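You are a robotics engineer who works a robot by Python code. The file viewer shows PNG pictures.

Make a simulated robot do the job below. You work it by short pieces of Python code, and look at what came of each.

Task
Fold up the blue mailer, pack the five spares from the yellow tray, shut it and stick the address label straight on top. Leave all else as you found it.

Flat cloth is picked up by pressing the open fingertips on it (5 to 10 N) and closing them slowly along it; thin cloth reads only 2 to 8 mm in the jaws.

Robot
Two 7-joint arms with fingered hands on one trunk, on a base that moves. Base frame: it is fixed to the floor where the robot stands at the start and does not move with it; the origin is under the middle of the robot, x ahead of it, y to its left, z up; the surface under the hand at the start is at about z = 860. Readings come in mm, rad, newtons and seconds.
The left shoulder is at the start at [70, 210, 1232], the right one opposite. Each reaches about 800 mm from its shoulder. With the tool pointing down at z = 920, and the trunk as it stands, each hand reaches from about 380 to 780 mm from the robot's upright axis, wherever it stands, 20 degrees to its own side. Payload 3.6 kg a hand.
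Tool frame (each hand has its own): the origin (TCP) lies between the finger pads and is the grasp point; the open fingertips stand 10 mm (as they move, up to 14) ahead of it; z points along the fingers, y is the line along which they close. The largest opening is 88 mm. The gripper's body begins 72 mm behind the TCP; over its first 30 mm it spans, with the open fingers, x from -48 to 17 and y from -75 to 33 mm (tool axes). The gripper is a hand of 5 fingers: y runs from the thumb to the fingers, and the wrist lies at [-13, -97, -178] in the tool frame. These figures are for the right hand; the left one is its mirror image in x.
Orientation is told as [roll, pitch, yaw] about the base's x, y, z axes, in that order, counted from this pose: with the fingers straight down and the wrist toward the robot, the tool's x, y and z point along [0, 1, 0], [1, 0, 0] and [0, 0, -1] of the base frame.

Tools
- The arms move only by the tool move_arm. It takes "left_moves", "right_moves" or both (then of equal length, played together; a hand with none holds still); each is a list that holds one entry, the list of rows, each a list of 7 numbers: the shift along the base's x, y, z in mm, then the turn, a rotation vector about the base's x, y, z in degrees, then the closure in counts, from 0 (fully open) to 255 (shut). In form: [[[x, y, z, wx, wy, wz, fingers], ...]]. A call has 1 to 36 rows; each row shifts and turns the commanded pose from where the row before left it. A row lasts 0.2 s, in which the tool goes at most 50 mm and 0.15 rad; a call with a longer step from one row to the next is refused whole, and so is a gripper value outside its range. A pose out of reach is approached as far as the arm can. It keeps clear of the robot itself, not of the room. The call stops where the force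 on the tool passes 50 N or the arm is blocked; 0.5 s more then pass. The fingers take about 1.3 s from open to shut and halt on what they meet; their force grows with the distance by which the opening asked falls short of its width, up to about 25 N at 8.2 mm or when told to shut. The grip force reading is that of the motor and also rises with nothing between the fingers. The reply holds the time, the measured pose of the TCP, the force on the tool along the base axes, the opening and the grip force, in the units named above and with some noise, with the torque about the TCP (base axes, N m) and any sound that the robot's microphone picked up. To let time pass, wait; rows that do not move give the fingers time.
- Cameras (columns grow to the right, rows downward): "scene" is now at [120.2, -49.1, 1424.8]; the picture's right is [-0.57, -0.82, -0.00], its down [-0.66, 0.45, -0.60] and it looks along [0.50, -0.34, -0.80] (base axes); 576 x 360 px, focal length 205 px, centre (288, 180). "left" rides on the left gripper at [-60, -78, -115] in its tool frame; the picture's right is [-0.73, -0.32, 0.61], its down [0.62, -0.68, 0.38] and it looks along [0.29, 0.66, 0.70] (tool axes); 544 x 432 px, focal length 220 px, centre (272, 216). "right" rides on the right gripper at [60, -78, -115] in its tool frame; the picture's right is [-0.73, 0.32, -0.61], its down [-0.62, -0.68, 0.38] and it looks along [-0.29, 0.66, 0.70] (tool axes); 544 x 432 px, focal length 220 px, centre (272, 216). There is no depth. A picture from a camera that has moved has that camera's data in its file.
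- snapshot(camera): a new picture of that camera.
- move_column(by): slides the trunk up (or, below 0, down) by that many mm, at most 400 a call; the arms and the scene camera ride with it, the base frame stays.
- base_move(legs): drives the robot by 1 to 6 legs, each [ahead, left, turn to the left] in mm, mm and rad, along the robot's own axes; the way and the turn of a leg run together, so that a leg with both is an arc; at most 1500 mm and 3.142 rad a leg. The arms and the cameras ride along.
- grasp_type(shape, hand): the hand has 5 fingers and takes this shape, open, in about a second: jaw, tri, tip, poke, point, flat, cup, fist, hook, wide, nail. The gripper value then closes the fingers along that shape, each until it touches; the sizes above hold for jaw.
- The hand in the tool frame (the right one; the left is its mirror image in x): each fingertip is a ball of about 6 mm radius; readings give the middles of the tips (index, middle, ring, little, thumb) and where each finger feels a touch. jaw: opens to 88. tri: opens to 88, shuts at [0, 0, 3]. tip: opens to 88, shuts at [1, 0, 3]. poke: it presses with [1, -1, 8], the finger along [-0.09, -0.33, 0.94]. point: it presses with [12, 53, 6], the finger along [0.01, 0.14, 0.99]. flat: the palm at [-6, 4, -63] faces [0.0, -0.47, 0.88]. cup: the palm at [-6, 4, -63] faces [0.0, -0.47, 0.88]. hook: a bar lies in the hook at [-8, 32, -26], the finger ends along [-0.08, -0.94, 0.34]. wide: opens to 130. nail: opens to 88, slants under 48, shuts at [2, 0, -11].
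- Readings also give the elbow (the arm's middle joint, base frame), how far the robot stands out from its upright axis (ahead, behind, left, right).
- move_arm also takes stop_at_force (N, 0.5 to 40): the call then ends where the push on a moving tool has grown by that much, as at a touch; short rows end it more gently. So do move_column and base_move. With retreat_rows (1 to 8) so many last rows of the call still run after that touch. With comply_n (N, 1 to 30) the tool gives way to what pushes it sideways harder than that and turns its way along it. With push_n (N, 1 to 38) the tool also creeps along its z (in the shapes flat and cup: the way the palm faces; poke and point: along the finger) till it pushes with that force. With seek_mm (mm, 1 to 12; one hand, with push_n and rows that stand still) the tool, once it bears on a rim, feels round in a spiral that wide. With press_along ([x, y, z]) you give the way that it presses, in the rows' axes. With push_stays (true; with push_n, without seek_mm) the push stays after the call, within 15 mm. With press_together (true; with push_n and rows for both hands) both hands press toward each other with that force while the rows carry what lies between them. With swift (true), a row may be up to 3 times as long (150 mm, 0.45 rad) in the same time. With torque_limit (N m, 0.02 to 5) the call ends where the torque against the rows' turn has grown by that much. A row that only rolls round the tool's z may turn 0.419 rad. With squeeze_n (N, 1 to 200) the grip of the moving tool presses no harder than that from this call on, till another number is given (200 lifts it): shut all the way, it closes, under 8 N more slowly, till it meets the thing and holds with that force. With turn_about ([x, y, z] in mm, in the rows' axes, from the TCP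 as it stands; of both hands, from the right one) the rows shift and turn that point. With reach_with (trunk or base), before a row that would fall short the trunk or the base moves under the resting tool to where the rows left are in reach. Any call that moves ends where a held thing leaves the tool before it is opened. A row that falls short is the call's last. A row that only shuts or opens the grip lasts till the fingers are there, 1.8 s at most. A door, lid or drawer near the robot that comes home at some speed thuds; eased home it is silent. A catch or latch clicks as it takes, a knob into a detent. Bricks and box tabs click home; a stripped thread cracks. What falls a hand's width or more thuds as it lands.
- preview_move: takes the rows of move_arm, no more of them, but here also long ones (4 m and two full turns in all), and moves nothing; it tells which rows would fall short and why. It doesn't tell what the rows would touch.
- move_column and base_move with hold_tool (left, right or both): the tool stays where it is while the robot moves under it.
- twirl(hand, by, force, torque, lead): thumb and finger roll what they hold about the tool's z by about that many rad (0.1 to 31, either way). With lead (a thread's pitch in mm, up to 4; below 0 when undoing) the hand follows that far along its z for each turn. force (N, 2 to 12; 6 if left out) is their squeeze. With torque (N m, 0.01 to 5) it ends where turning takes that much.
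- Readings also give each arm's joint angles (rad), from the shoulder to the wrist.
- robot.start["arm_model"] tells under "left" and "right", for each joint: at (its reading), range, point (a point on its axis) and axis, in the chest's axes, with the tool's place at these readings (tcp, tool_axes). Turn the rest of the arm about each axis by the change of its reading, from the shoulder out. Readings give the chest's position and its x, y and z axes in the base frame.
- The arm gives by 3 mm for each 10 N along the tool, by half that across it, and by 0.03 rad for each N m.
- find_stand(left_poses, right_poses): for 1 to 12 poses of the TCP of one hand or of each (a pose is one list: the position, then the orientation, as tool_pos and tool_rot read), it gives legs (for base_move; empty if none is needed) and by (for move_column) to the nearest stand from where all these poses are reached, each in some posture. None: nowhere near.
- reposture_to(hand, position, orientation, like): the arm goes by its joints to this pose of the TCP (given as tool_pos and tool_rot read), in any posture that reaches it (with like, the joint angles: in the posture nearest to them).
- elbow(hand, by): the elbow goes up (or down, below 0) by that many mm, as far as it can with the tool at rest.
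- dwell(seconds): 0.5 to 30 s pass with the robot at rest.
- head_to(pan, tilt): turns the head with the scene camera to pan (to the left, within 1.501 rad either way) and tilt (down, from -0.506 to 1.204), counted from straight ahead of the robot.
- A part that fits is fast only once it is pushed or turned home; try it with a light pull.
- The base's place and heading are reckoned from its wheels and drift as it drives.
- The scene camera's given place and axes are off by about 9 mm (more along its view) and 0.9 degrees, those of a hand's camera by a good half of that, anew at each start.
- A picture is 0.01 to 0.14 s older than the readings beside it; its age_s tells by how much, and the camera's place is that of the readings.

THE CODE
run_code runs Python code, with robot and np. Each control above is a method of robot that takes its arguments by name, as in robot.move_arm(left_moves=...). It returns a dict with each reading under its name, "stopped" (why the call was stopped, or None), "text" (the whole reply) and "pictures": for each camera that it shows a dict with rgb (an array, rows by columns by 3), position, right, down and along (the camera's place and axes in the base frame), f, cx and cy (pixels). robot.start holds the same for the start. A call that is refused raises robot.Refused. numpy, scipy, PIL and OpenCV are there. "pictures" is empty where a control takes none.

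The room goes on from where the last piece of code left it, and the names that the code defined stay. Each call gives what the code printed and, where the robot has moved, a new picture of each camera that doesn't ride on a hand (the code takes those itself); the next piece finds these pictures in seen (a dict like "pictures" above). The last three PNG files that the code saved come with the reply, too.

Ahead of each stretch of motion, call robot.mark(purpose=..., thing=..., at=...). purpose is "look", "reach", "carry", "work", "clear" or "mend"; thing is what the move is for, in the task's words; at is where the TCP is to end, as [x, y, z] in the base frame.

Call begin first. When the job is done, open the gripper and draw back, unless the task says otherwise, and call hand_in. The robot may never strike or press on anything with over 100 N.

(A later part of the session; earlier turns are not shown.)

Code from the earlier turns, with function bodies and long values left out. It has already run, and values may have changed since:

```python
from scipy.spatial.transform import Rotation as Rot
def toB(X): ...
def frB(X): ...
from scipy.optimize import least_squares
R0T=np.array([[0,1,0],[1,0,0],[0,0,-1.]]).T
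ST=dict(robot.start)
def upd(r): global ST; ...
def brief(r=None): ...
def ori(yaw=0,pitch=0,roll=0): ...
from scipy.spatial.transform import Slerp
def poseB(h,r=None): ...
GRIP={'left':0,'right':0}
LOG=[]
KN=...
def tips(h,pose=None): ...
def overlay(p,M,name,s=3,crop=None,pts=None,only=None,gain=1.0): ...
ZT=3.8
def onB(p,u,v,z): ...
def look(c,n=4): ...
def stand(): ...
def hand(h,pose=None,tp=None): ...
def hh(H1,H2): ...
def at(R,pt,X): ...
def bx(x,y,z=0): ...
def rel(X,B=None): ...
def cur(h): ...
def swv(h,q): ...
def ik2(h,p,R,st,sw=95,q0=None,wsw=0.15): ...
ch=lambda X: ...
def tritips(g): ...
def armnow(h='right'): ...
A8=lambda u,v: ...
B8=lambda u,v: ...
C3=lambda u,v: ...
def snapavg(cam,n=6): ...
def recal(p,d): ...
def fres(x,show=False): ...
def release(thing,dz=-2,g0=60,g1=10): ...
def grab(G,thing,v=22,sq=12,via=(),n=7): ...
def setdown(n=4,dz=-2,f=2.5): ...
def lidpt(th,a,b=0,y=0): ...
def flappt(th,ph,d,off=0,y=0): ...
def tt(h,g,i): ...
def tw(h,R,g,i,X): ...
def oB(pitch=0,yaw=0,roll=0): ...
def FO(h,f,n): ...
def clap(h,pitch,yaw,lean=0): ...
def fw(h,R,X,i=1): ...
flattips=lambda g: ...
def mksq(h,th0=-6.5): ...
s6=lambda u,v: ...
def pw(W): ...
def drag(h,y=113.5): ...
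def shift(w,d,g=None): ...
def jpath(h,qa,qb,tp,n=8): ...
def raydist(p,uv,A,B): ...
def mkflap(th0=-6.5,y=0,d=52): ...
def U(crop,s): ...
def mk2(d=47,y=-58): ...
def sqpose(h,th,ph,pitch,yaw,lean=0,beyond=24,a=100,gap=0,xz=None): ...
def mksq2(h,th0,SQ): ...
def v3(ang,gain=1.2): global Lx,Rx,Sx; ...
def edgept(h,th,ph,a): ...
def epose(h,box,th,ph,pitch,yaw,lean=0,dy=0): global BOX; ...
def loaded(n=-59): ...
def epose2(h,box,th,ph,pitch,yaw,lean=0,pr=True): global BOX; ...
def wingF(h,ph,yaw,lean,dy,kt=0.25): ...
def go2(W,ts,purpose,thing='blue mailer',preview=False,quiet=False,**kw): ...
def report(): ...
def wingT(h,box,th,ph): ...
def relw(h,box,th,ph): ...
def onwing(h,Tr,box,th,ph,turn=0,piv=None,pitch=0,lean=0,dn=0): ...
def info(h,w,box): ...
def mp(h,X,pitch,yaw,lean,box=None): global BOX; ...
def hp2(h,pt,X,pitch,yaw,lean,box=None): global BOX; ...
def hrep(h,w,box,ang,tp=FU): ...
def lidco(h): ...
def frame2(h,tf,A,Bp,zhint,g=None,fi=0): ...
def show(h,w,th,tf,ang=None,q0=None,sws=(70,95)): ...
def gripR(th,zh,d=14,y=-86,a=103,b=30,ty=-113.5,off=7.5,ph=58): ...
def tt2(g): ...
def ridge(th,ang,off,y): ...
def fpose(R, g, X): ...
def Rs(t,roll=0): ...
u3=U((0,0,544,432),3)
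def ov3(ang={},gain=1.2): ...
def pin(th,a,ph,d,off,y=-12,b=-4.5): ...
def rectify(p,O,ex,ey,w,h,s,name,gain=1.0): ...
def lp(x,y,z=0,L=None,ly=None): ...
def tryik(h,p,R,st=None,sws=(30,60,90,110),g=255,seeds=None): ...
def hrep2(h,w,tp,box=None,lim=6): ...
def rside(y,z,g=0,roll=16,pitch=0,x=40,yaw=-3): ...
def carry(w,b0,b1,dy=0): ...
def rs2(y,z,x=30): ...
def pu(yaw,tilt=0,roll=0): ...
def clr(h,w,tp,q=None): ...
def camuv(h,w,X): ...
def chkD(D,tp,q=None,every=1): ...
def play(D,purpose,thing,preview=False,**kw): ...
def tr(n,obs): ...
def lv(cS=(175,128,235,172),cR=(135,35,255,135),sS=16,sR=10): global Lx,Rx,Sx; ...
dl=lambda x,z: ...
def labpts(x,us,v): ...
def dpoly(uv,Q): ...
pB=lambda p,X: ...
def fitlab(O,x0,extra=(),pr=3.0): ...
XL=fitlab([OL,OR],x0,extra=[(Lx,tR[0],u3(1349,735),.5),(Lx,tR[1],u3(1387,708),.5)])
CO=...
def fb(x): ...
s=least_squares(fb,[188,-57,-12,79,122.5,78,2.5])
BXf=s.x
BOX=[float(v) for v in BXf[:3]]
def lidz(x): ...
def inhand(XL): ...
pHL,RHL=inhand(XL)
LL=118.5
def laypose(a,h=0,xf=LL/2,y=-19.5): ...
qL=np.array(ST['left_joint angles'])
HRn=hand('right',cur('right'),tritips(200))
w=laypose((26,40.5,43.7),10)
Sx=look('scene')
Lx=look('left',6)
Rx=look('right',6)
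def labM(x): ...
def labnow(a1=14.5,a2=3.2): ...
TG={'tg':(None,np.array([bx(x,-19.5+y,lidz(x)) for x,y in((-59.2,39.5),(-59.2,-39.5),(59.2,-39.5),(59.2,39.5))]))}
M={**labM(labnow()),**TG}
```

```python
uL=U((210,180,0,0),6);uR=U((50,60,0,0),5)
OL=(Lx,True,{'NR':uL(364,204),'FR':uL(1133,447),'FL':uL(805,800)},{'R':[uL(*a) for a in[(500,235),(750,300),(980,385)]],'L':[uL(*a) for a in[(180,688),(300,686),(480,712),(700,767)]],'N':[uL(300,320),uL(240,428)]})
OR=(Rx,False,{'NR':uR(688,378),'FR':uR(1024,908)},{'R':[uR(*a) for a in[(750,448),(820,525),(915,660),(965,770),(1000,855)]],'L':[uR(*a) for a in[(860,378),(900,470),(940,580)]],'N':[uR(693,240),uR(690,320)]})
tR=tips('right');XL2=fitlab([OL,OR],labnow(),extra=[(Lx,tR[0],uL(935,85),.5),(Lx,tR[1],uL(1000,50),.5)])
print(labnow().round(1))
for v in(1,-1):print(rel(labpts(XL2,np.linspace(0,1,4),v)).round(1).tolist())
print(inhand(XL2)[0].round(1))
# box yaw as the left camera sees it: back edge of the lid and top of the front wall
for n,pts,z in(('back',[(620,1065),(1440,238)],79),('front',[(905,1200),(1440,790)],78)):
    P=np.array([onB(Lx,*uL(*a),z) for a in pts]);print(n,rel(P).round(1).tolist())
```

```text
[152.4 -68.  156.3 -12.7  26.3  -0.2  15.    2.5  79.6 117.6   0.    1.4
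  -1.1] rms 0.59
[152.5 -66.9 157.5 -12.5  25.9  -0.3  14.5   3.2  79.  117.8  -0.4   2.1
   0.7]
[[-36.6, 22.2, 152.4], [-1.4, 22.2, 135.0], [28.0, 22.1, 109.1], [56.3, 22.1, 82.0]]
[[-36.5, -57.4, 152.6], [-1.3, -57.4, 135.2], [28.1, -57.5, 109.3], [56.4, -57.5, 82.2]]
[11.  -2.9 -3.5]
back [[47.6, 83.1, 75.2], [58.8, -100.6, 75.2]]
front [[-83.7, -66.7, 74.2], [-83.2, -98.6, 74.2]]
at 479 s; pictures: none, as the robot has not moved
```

```python
XL=XL2;pHL,RHL=inhand(XL);LL=118.0
SH=[(26.3,41.3,43.8),(28,32.5,32.5),(30,29,25),(32,22.4,12.9),(33,13.5,-1.7)]
W=[laypose(a) for a in SH]
tpL=np.array(ST['left_fingertips'])*[-1,1,1]
for a,w in zip(SH,W):
    H=hand('left',w,tpL);X=rel(H[0]);m=(X[:,0]>-82);zz=np.where(X[:,0]<-72,75.5,lidz(X[:,0]))
    q,e,mg,P=ik2('left',*w[:2],stand(),sw=28,q0=np.array(ST['left_joint angles']))
    print(a,rel(w[0]).round(1),'over lid',(X[:,2]-H[1]-zz)[m].min().round(1),clr('left',w,tpL,q)['tab'],round(e))
go2({'left':W},[2.5,5,7,9.5,13],'carry',preview=True)
r=go2({'left':W},[2.5,5,7,9.5,13],'carry',thing='address label',stop_at_force=4)
def labview(a1,a2):
    global Sx,Lx,Rx
    Sx=look('scene');Lx=look('left',4);Rx=look('right',4);M={**TG,**(labM(labnow(a1,a2)) if a1 is not None else {})}
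    overlay(Sx,M,'a.png',11,(225,115,345,215));overlay(Lx,M,'b.png',6,(210,150,450,350),gain=1.3);overlay(Rx,M,'c.png',5,(50,60,330,300),gain=1.0)
labview(-19.5,-15.2)
```

```text
(26.3, 41.3, 43.8) [-25.6 -22.4 136.8] over lid 42.0 49 0
(28, 32.5, 32.5) [-33.7 -22.4 126.7] over lid 32.6 50 0
(30, 29, 25) [-37.  -22.4 121.1] over lid 31.0 50 0
(32, 22.4, 12.9) [-41.3 -22.4 110.1] over lid 21.4 48 0
(33, 13.5, -1.7) [-43.9 -22.4  94.8] over lid 7.0 36 0
every row is in reach
t 482.7 stopped None
left B [145.8 -72.4  99.1] rot [ 0.595 -1.056 -0.679] F [-0.8  0.5  0.4] gap 0.0 gf 14.6 q [ 0.38  0.17 -0.99  1.58  1.79  0.99 -1.82]
right B [ 200.4 -167.6  127.9] rot [ 0.134 -0.314  0.662] F [-0.4  0.5  0.9] gap 19.3 gf 0.0 q [ 0.96  0.56 -0.86  1.32  1.49 -0.9  -0.48]
 err left [ 1.6 -1.3  0.5] [ 0.3  0.  -0. ]
['left_touch: [[-7.2, 0.5, 2.4], [4.3, -0.1, 1.5], -, -, [0.1, -0.4, 2.0]]']
at 483 s; pictures: scene, a.png, b.png, c.png
```

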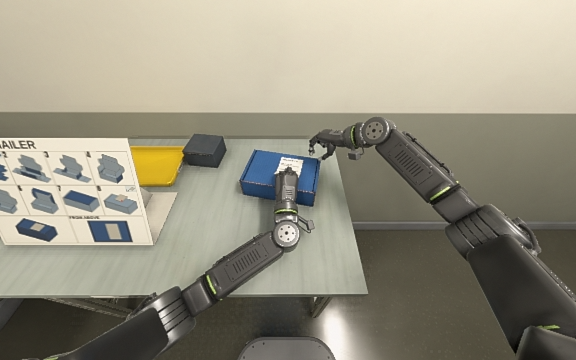

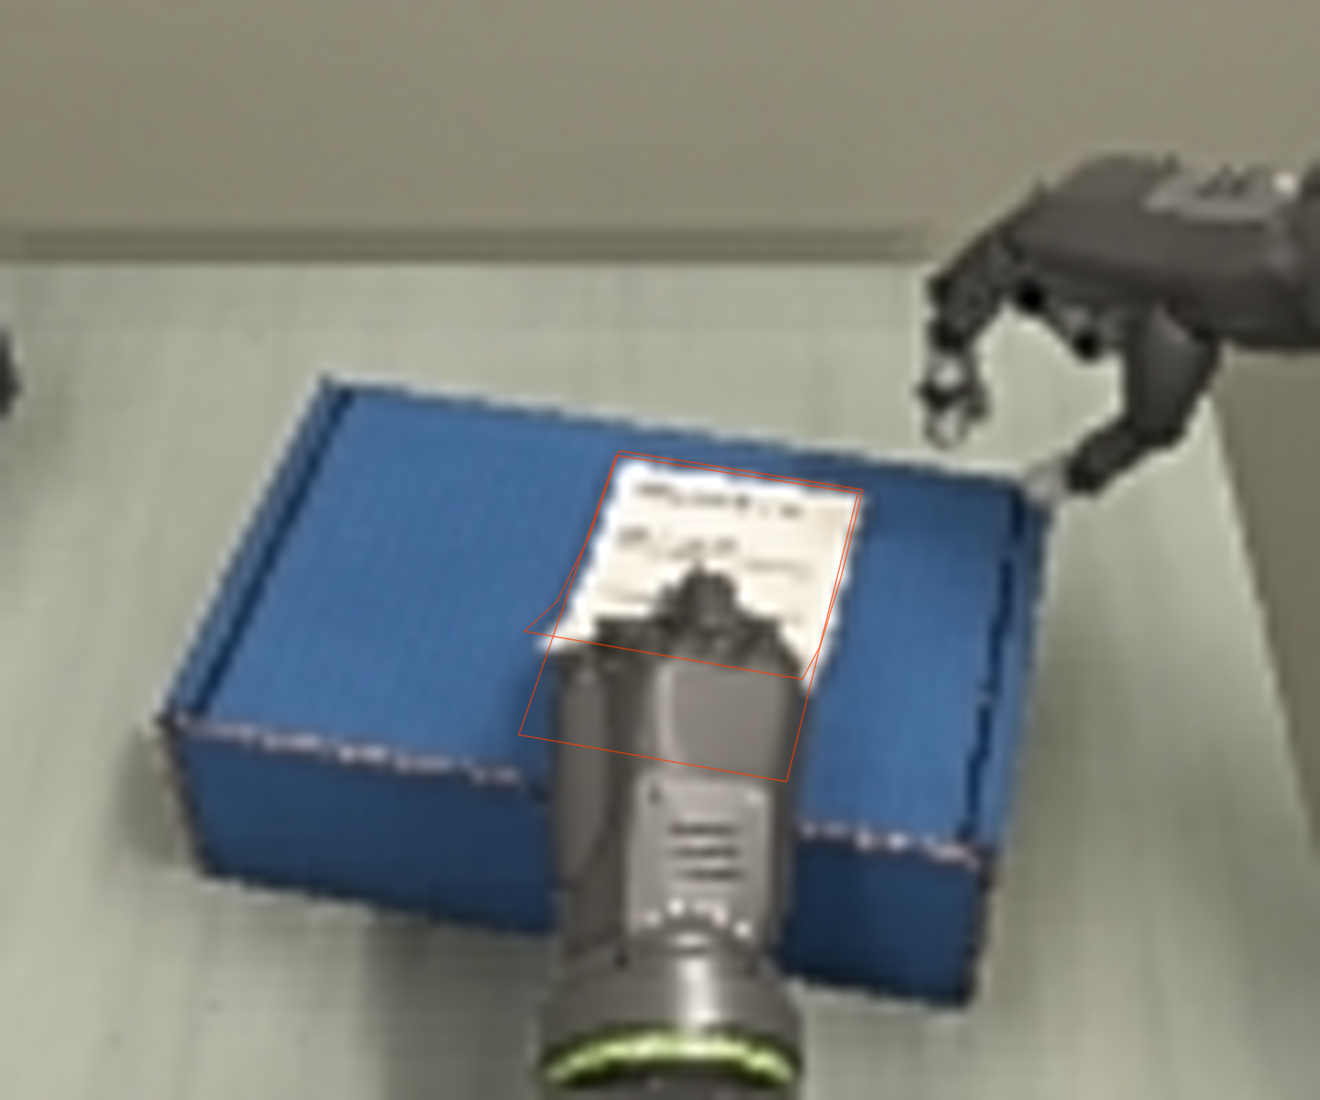

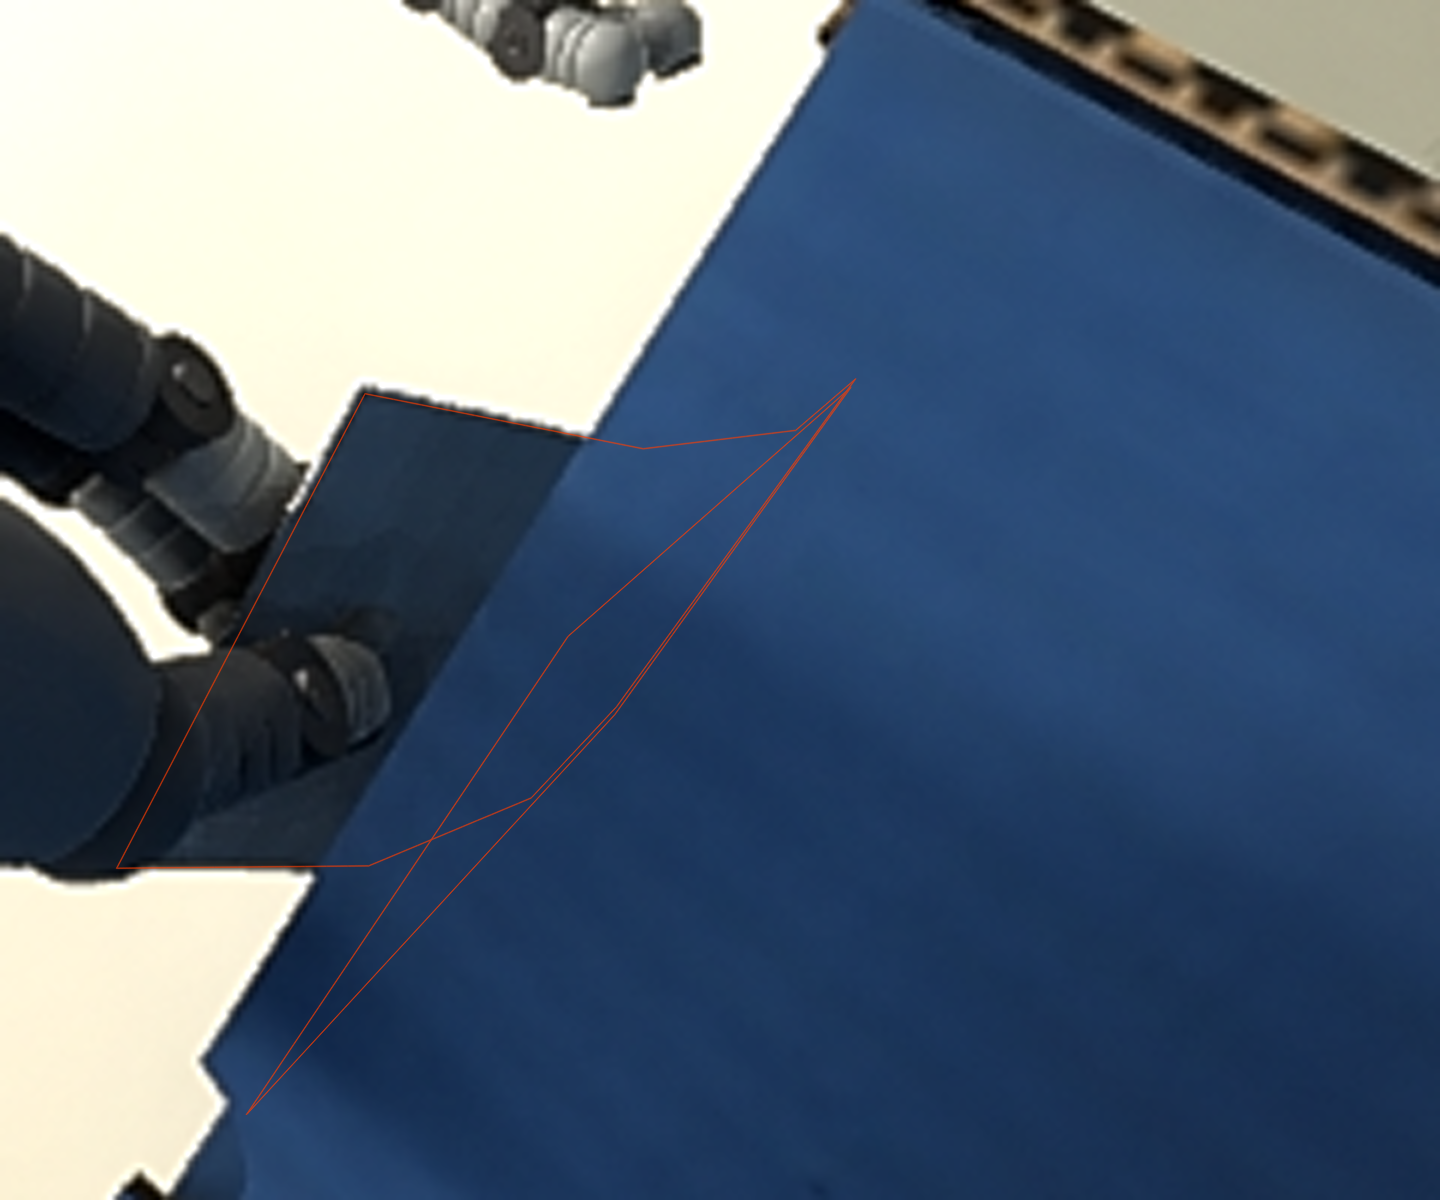

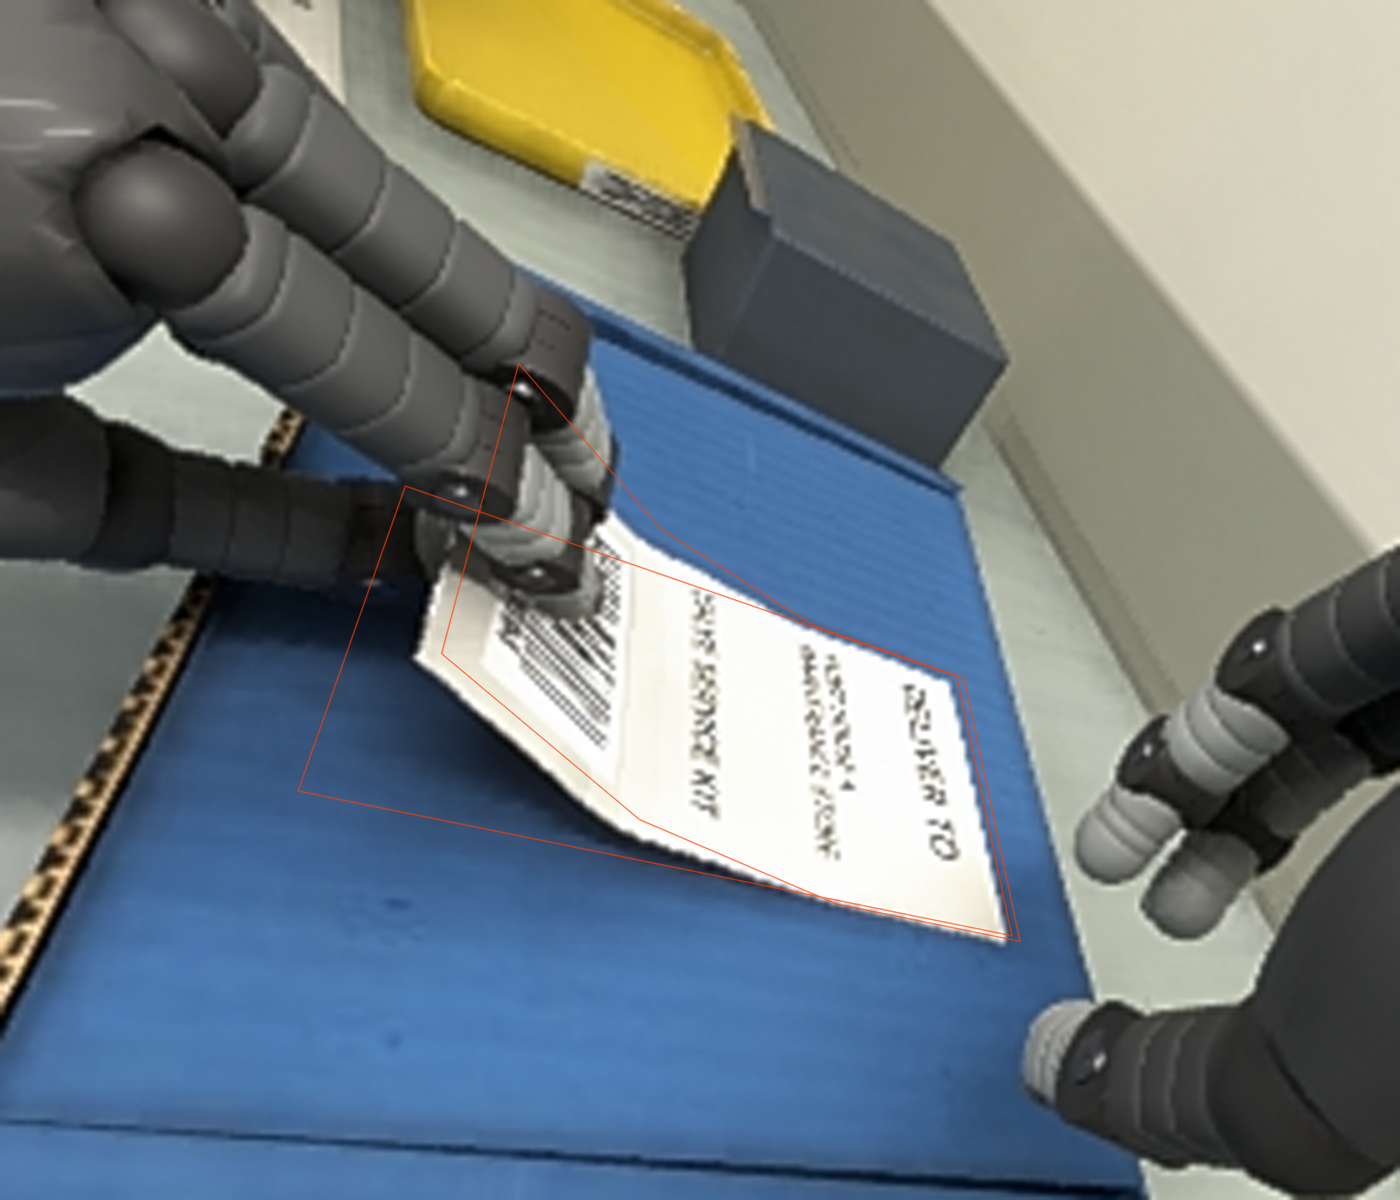

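```python
Rq=ori(58,-4,0)
def rp(x,y,h,g=255,R=None):
    R=Rq if R is None else R;T=tritips(g)[[0,1,4]];c=(T[0]+T[1])/4+T[2]/2
    return (*at(R,c,bx(x,y,lidz(x)+6.3+h)),g)
HLn=hand('left',cur('left'),tpL);qR=np.array(ST['right_joint angles'])
W=[rp(42,-40,28,235),rp(41,-19.5,3,240)]
for w in W+[rp(-50,-19.5,0,240),rp(46,-19.5,0,125),rp(-46,-19.5,0,125)]:
    q,e,mg,P=ik2('right',*w[:2],stand(),sw=swv('right',qR)[0],q0=qR)
    print(rel(tritips(w[2])@w[1].T+w[0])[[0,1,4]].round(1).tolist(),hh(hand('right',w,tritips(w[2])),HLn),q.round(2),round(e),np.round(mg,2),round(swv('right',q)[2]))
go2({'right':W},[4,7],'work',preview=True)
```

```text
[[39.4, -28.6, 108.7], [51.6, -32.9, 108.6], [38.5, -49.2, 107.4]] (65, 'index', 'index') [ 1.15  0.28 -0.99  1.01  1.32 -1.06 -0.52] 0 [0.35 6.  ] 552
[[38.1, -8.9, 83.6], [50.4, -13.2, 83.5], [37.8, -27.9, 82.4]] (55, 'thumb', 'index') [ 1.13  0.21 -1.02  0.91  1.32 -1.   -0.55] 0 [0.41 6.  ] 563
[[-52.9, -8.9, 77.9], [-40.6, -13.2, 77.8], [-53.2, -27.9, 76.7]] (-18, 'thumb', 'index') [ 0.96  0.38 -1.03  1.47  1.08 -1.05 -0.17] 0 [0.36 6.  ] 483
[[49.4, 9.3, 81.9], [61.8, 5.3, 81.4], [36.4, -46.3, 78.7]] (58, 'thumb', 'index') [ 1.14  0.19 -1.02  0.86  1.33 -0.99 -0.59] 0 [0.42 6.  ] 568
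[[-42.6, 9.3, 79.1], [-30.2, 5.3, 78.6], [-55.6, -46.3, 75.9]] (-14, 'thumb', 'index') [ 0.96  0.37 -1.03  1.45  1.09 -1.05 -0.18] 0 [0.37 6.  ] 487
every row is in reach
at 483 s; pictures: scene
```

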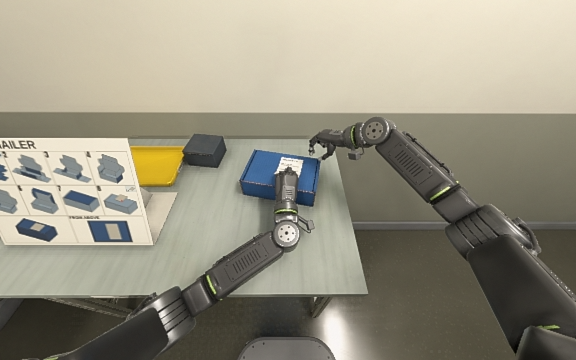

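```python
Rq=ori(58,-1.5,0)
W=[rp(42,-42,26,232),rp(40,-19.5,2,235)]
r=go2({'right':W},[4,8],'reach',thing='address label',stop_at_force=5)
robot.mark(purpose='work',thing='address label',at=[float(x) for x in frB(rp(40,-19.5,0,235)[0])])
r=upd(robot.move_arm(right_moves=[[[0,0,0,0,0,0,GRIP['right']]]*5],push_n=6,press_along=[0,0,-1],push_stays=True));LOG.append(r)
def ext(r):print([l for l in r['text'].split('\n') if not any(l.startswith(k) for k in KN) and 'allow' not in l])
brief(r);ext(r);print(rel(tips('right'))[[0,1,4]].round(1).tolist())
def labv2():
    global Sx,Lx,Rx
    Sx=look('scene');Lx=look('left',3);Rx=look('right',3)
    overlay(Sx,TG,'a.png',11,(225,115,345,215));overlay(Lx,None,'b.png',3,gain=1.2);overlay(Rx,TG,'c.png',3)
labv2()
```

```text
t 487.1 stopped None
left B [145.9 -72.2  99.1] rot [ 0.593 -1.056 -0.676] F [-0.8 -0.4 -0.6] gap 0.0 gf 14.7 q [ 0.38  0.17 -0.99  1.58  1.79  0.99 -1.82]
right B [228.2 -86.7  89.9] rot [ 0.003 -0.031  0.795] F [ 0.5 -0.4 -0.1] gap 8.6 gf 0.0 q [ 1.16  0.19 -1.05  0.9   1.31 -1.03 -0.52]
 err right [ 1.5 -0.5  1.2] [ 0.3 -0.  -0.1]
['left_touch: [[-7.0, 1.5, 1.7], [4.3, 0.2, 1.6], -, -, [-0.6, 0.4, 2.2]]']
t 488.7 stopped None
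left B [145.  -70.7  98.9] rot [ 0.594 -1.058 -0.677] F [0.3 1.  1. ] gap 0.0 gf 14.8 q [ 0.38  0.17 -0.99  1.58  1.79  0.99 -1.82]
right B [227.5 -84.8  87.2] rot [ 0.003 -0.029  0.794] F [-0.5 -1.1  6.9] gap 7.3 gf 0.1 q [ 1.16  0.18 -1.04  0.88  1.31 -1.02 -0.53]
['left_mean force: [0.3, -0.05, -0.52]', 'left_touch: [[-7.1, 0.6, 1.9], [5.5, -0.4, 2.4], -, -, [-0.4, -0.8, 1.6]]', 'right_mean force: [-0.41, -0.63, 4.92]', 'right_still pressing with: 6', 'right_touch: [-, -, -, -, [2.9, -12.9, 10.0]]']
[[36.3, -5.4, 80.6], [50.4, -10.4, 80.7], [37.2, -26.9, 80.6]]
at 489 s; pictures: scene, a.png, b.png, c.png
```

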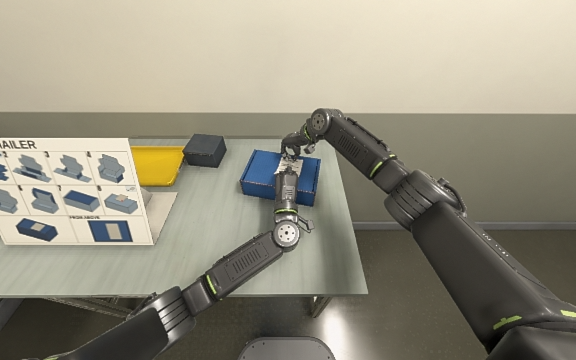

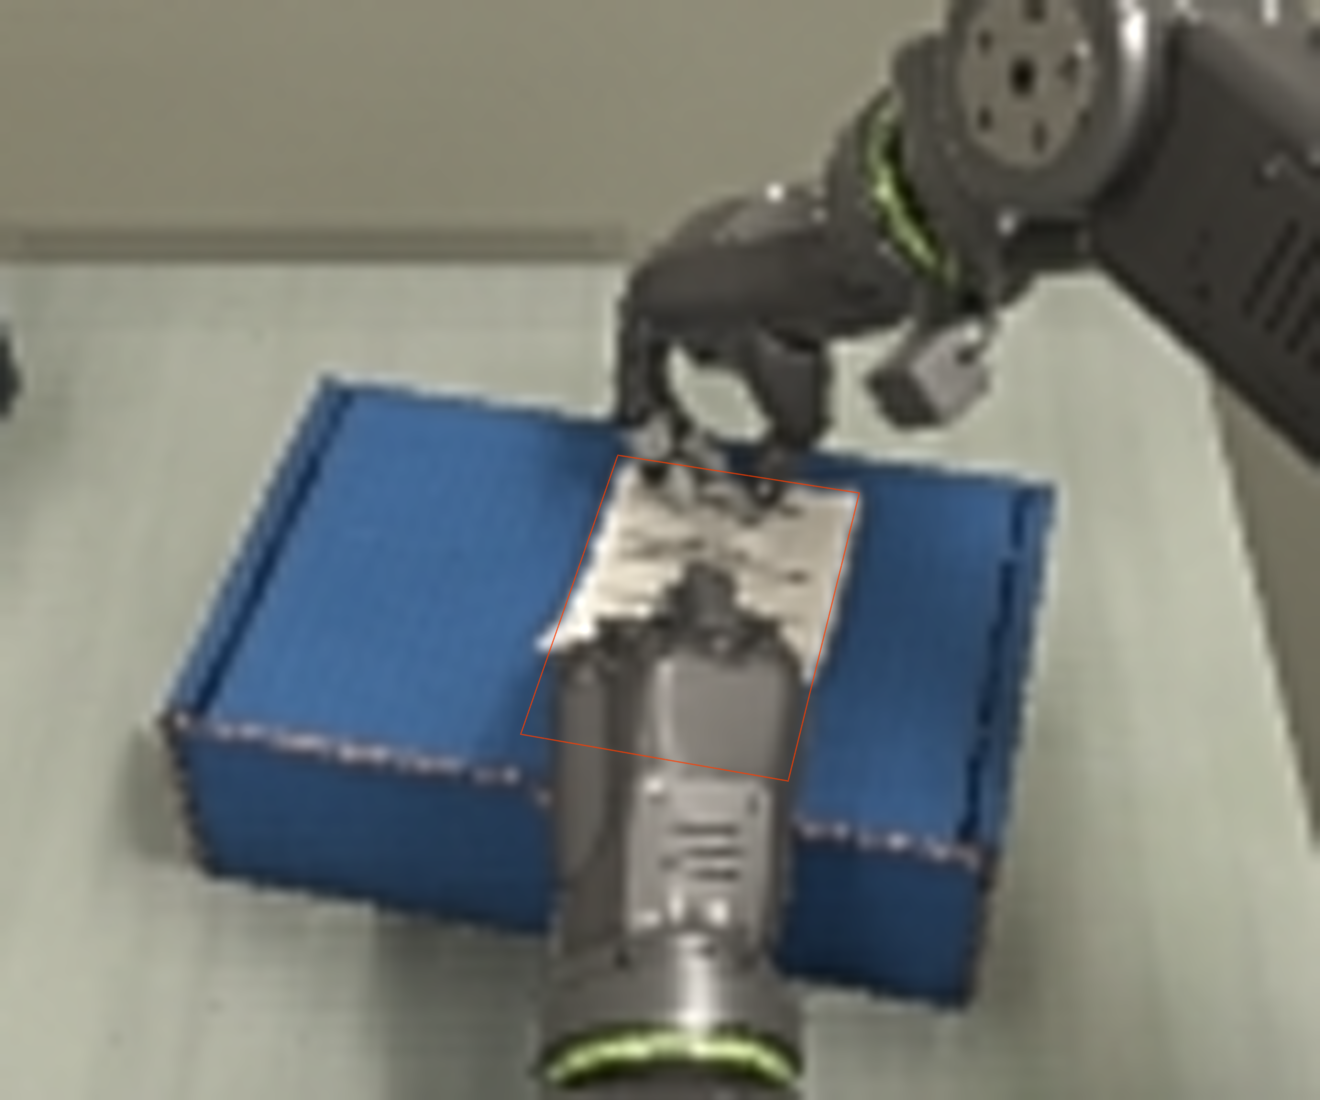

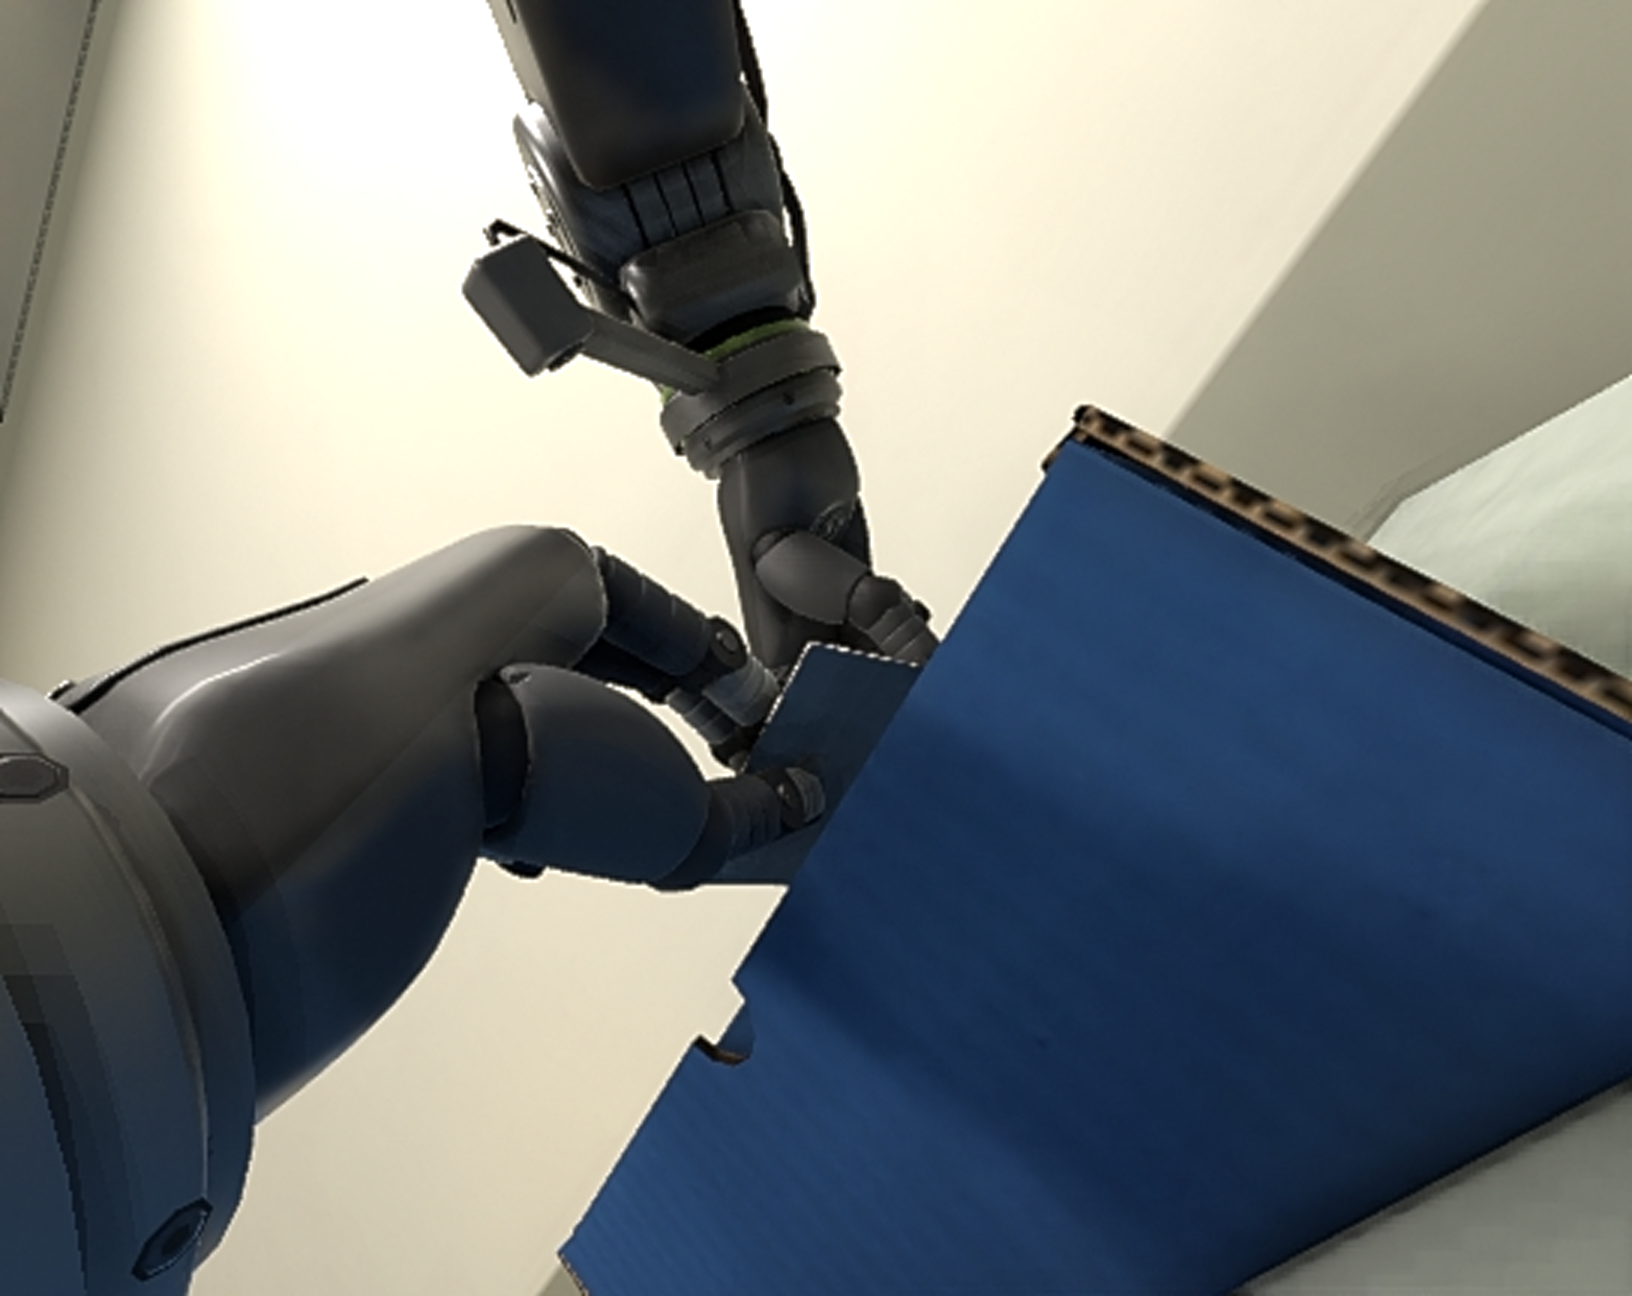

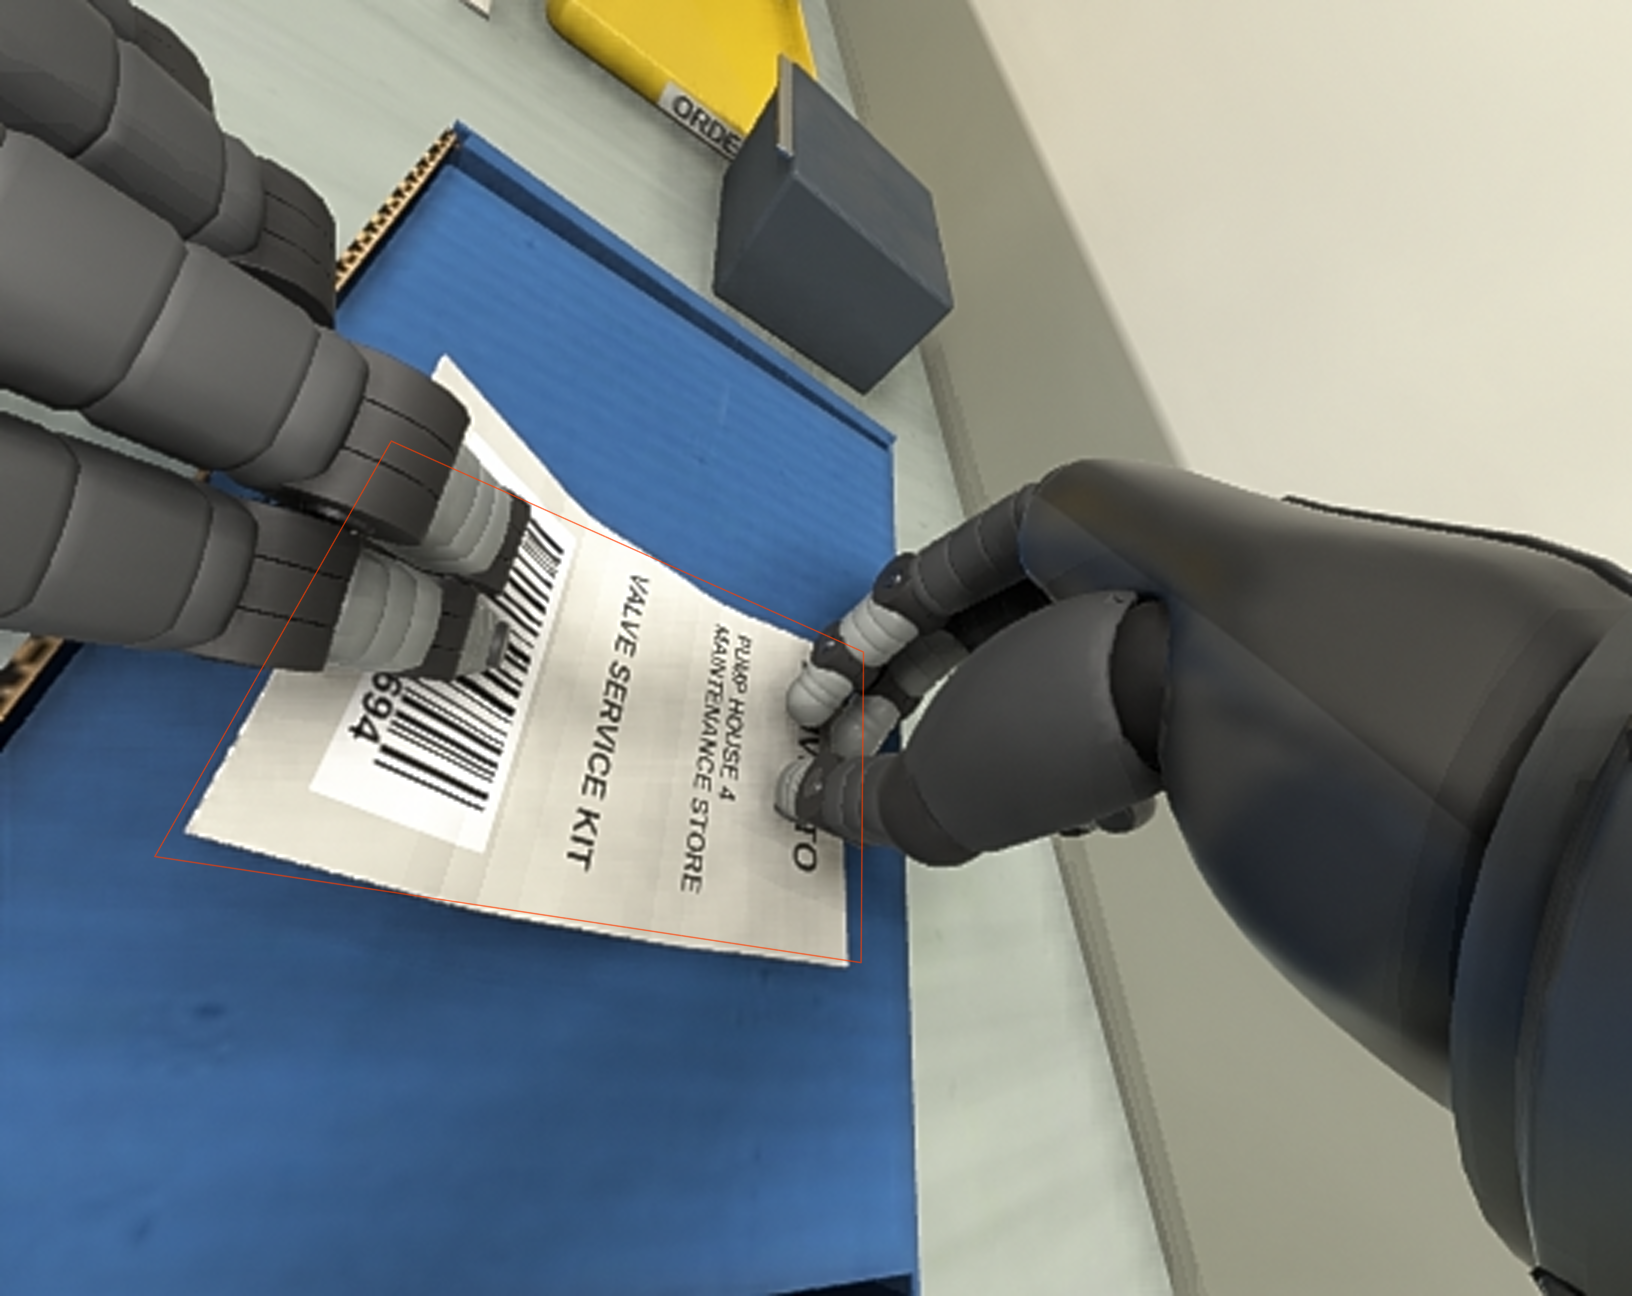

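```python
c=cur('left');db=lambda x,y,z:bx(x,y,z)-bx(0,0,0)
Re=ori(2,-48,0);sle=Slerp([0,1],Rot.from_matrix([c[1],Re]))
W=[(c[0]+db(-1,0,2.5),c[1],218),(c[0]+db(-16,0,4.5),c[1],212),(c[0]+db(-48,6,14),sle(.15).as_matrix(),170),(bx(-125,45,150),sle(.7).as_matrix(),60),(bx(-140,75,175),Re,0)]
ts=[2.5,5.5,8.5,12.5,15]
D=go2({'left':W},ts,'clear',preview=True)
for w in D['left'][:11]:
    H=hand('left',w,tritips(w[2]));X=rel(H[0]);m=(X[:,0]>-86);zz=np.where(X[:,0]<-72,75.5,lidz(X[:,0]));print(rel(w[0]).round(),round(w[2]),(X[:,2]-H[1]-zz)[m].min().round(1) if m.any() else None,end=' | ')
q,e,mg,P=ik2('left',*W[-1][:2],stand(),sw=30);print(q.round(2),round(e),mg,clr('left',W[-1],tritips(0),q))
r=go2({'left':W},ts,'clear',thing='address label')
if r['stopped']:print('STOP',r['stopped'])
labv2()
```

```text
every row is in reach
[-43. -22.  95.] 255 5.6 | [-43. -22.  96.] 248 5.5 | [-44. -22.  97.] 234 5.3 | [-44. -22.  98.] 218 4.5 | [-48. -22.  98.] 216 5.0 | [-54. -22.  99.] 214 4.7 | [-62. -22. 100.] 207 4.7 | [-74. -21. 103.] 192 4.4 | [-87. -18. 107.] 176 40.0 | [-97. -10. 113.] 152 49.6 | [-106.    6.  124.] 122 None | [ 0.16  0.43 -0.65  2.32  2.51  1.13 -2.24] 0 (np.float64(0.18951605083087641), 4) {'card': 205, 'disp': 240, 'foot': 205, 'tab': 92, 'box': 103}
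t 492.4 stopped None
left B [ 73.3  44.9 180.8] rot [-0.002 -0.837 -0.184] F [-0.1  0.9  0.2] gap 81.1 gf 0.2 q [ 0.22  0.49 -0.71  2.33  2.53  1.18 -2.18]
right B [226.5 -83.9  87.2] rot [ 0.005 -0.029  0.794] F [-2.7  1.6  6.7] gap 7.8 gf 0.0 q [ 1.16  0.18 -1.04  0.88  1.31 -1.02 -0.53]
 err left [ 1.4 -0.3  2. ] [-0.1  0.  -0.3]
['right_still pressing with: 6', 'right_touch: [-, -, -, -, [2.0, -13.3, 8.8]]']
at 493 s; pictures: scene, a.png, b.png, c.png
```

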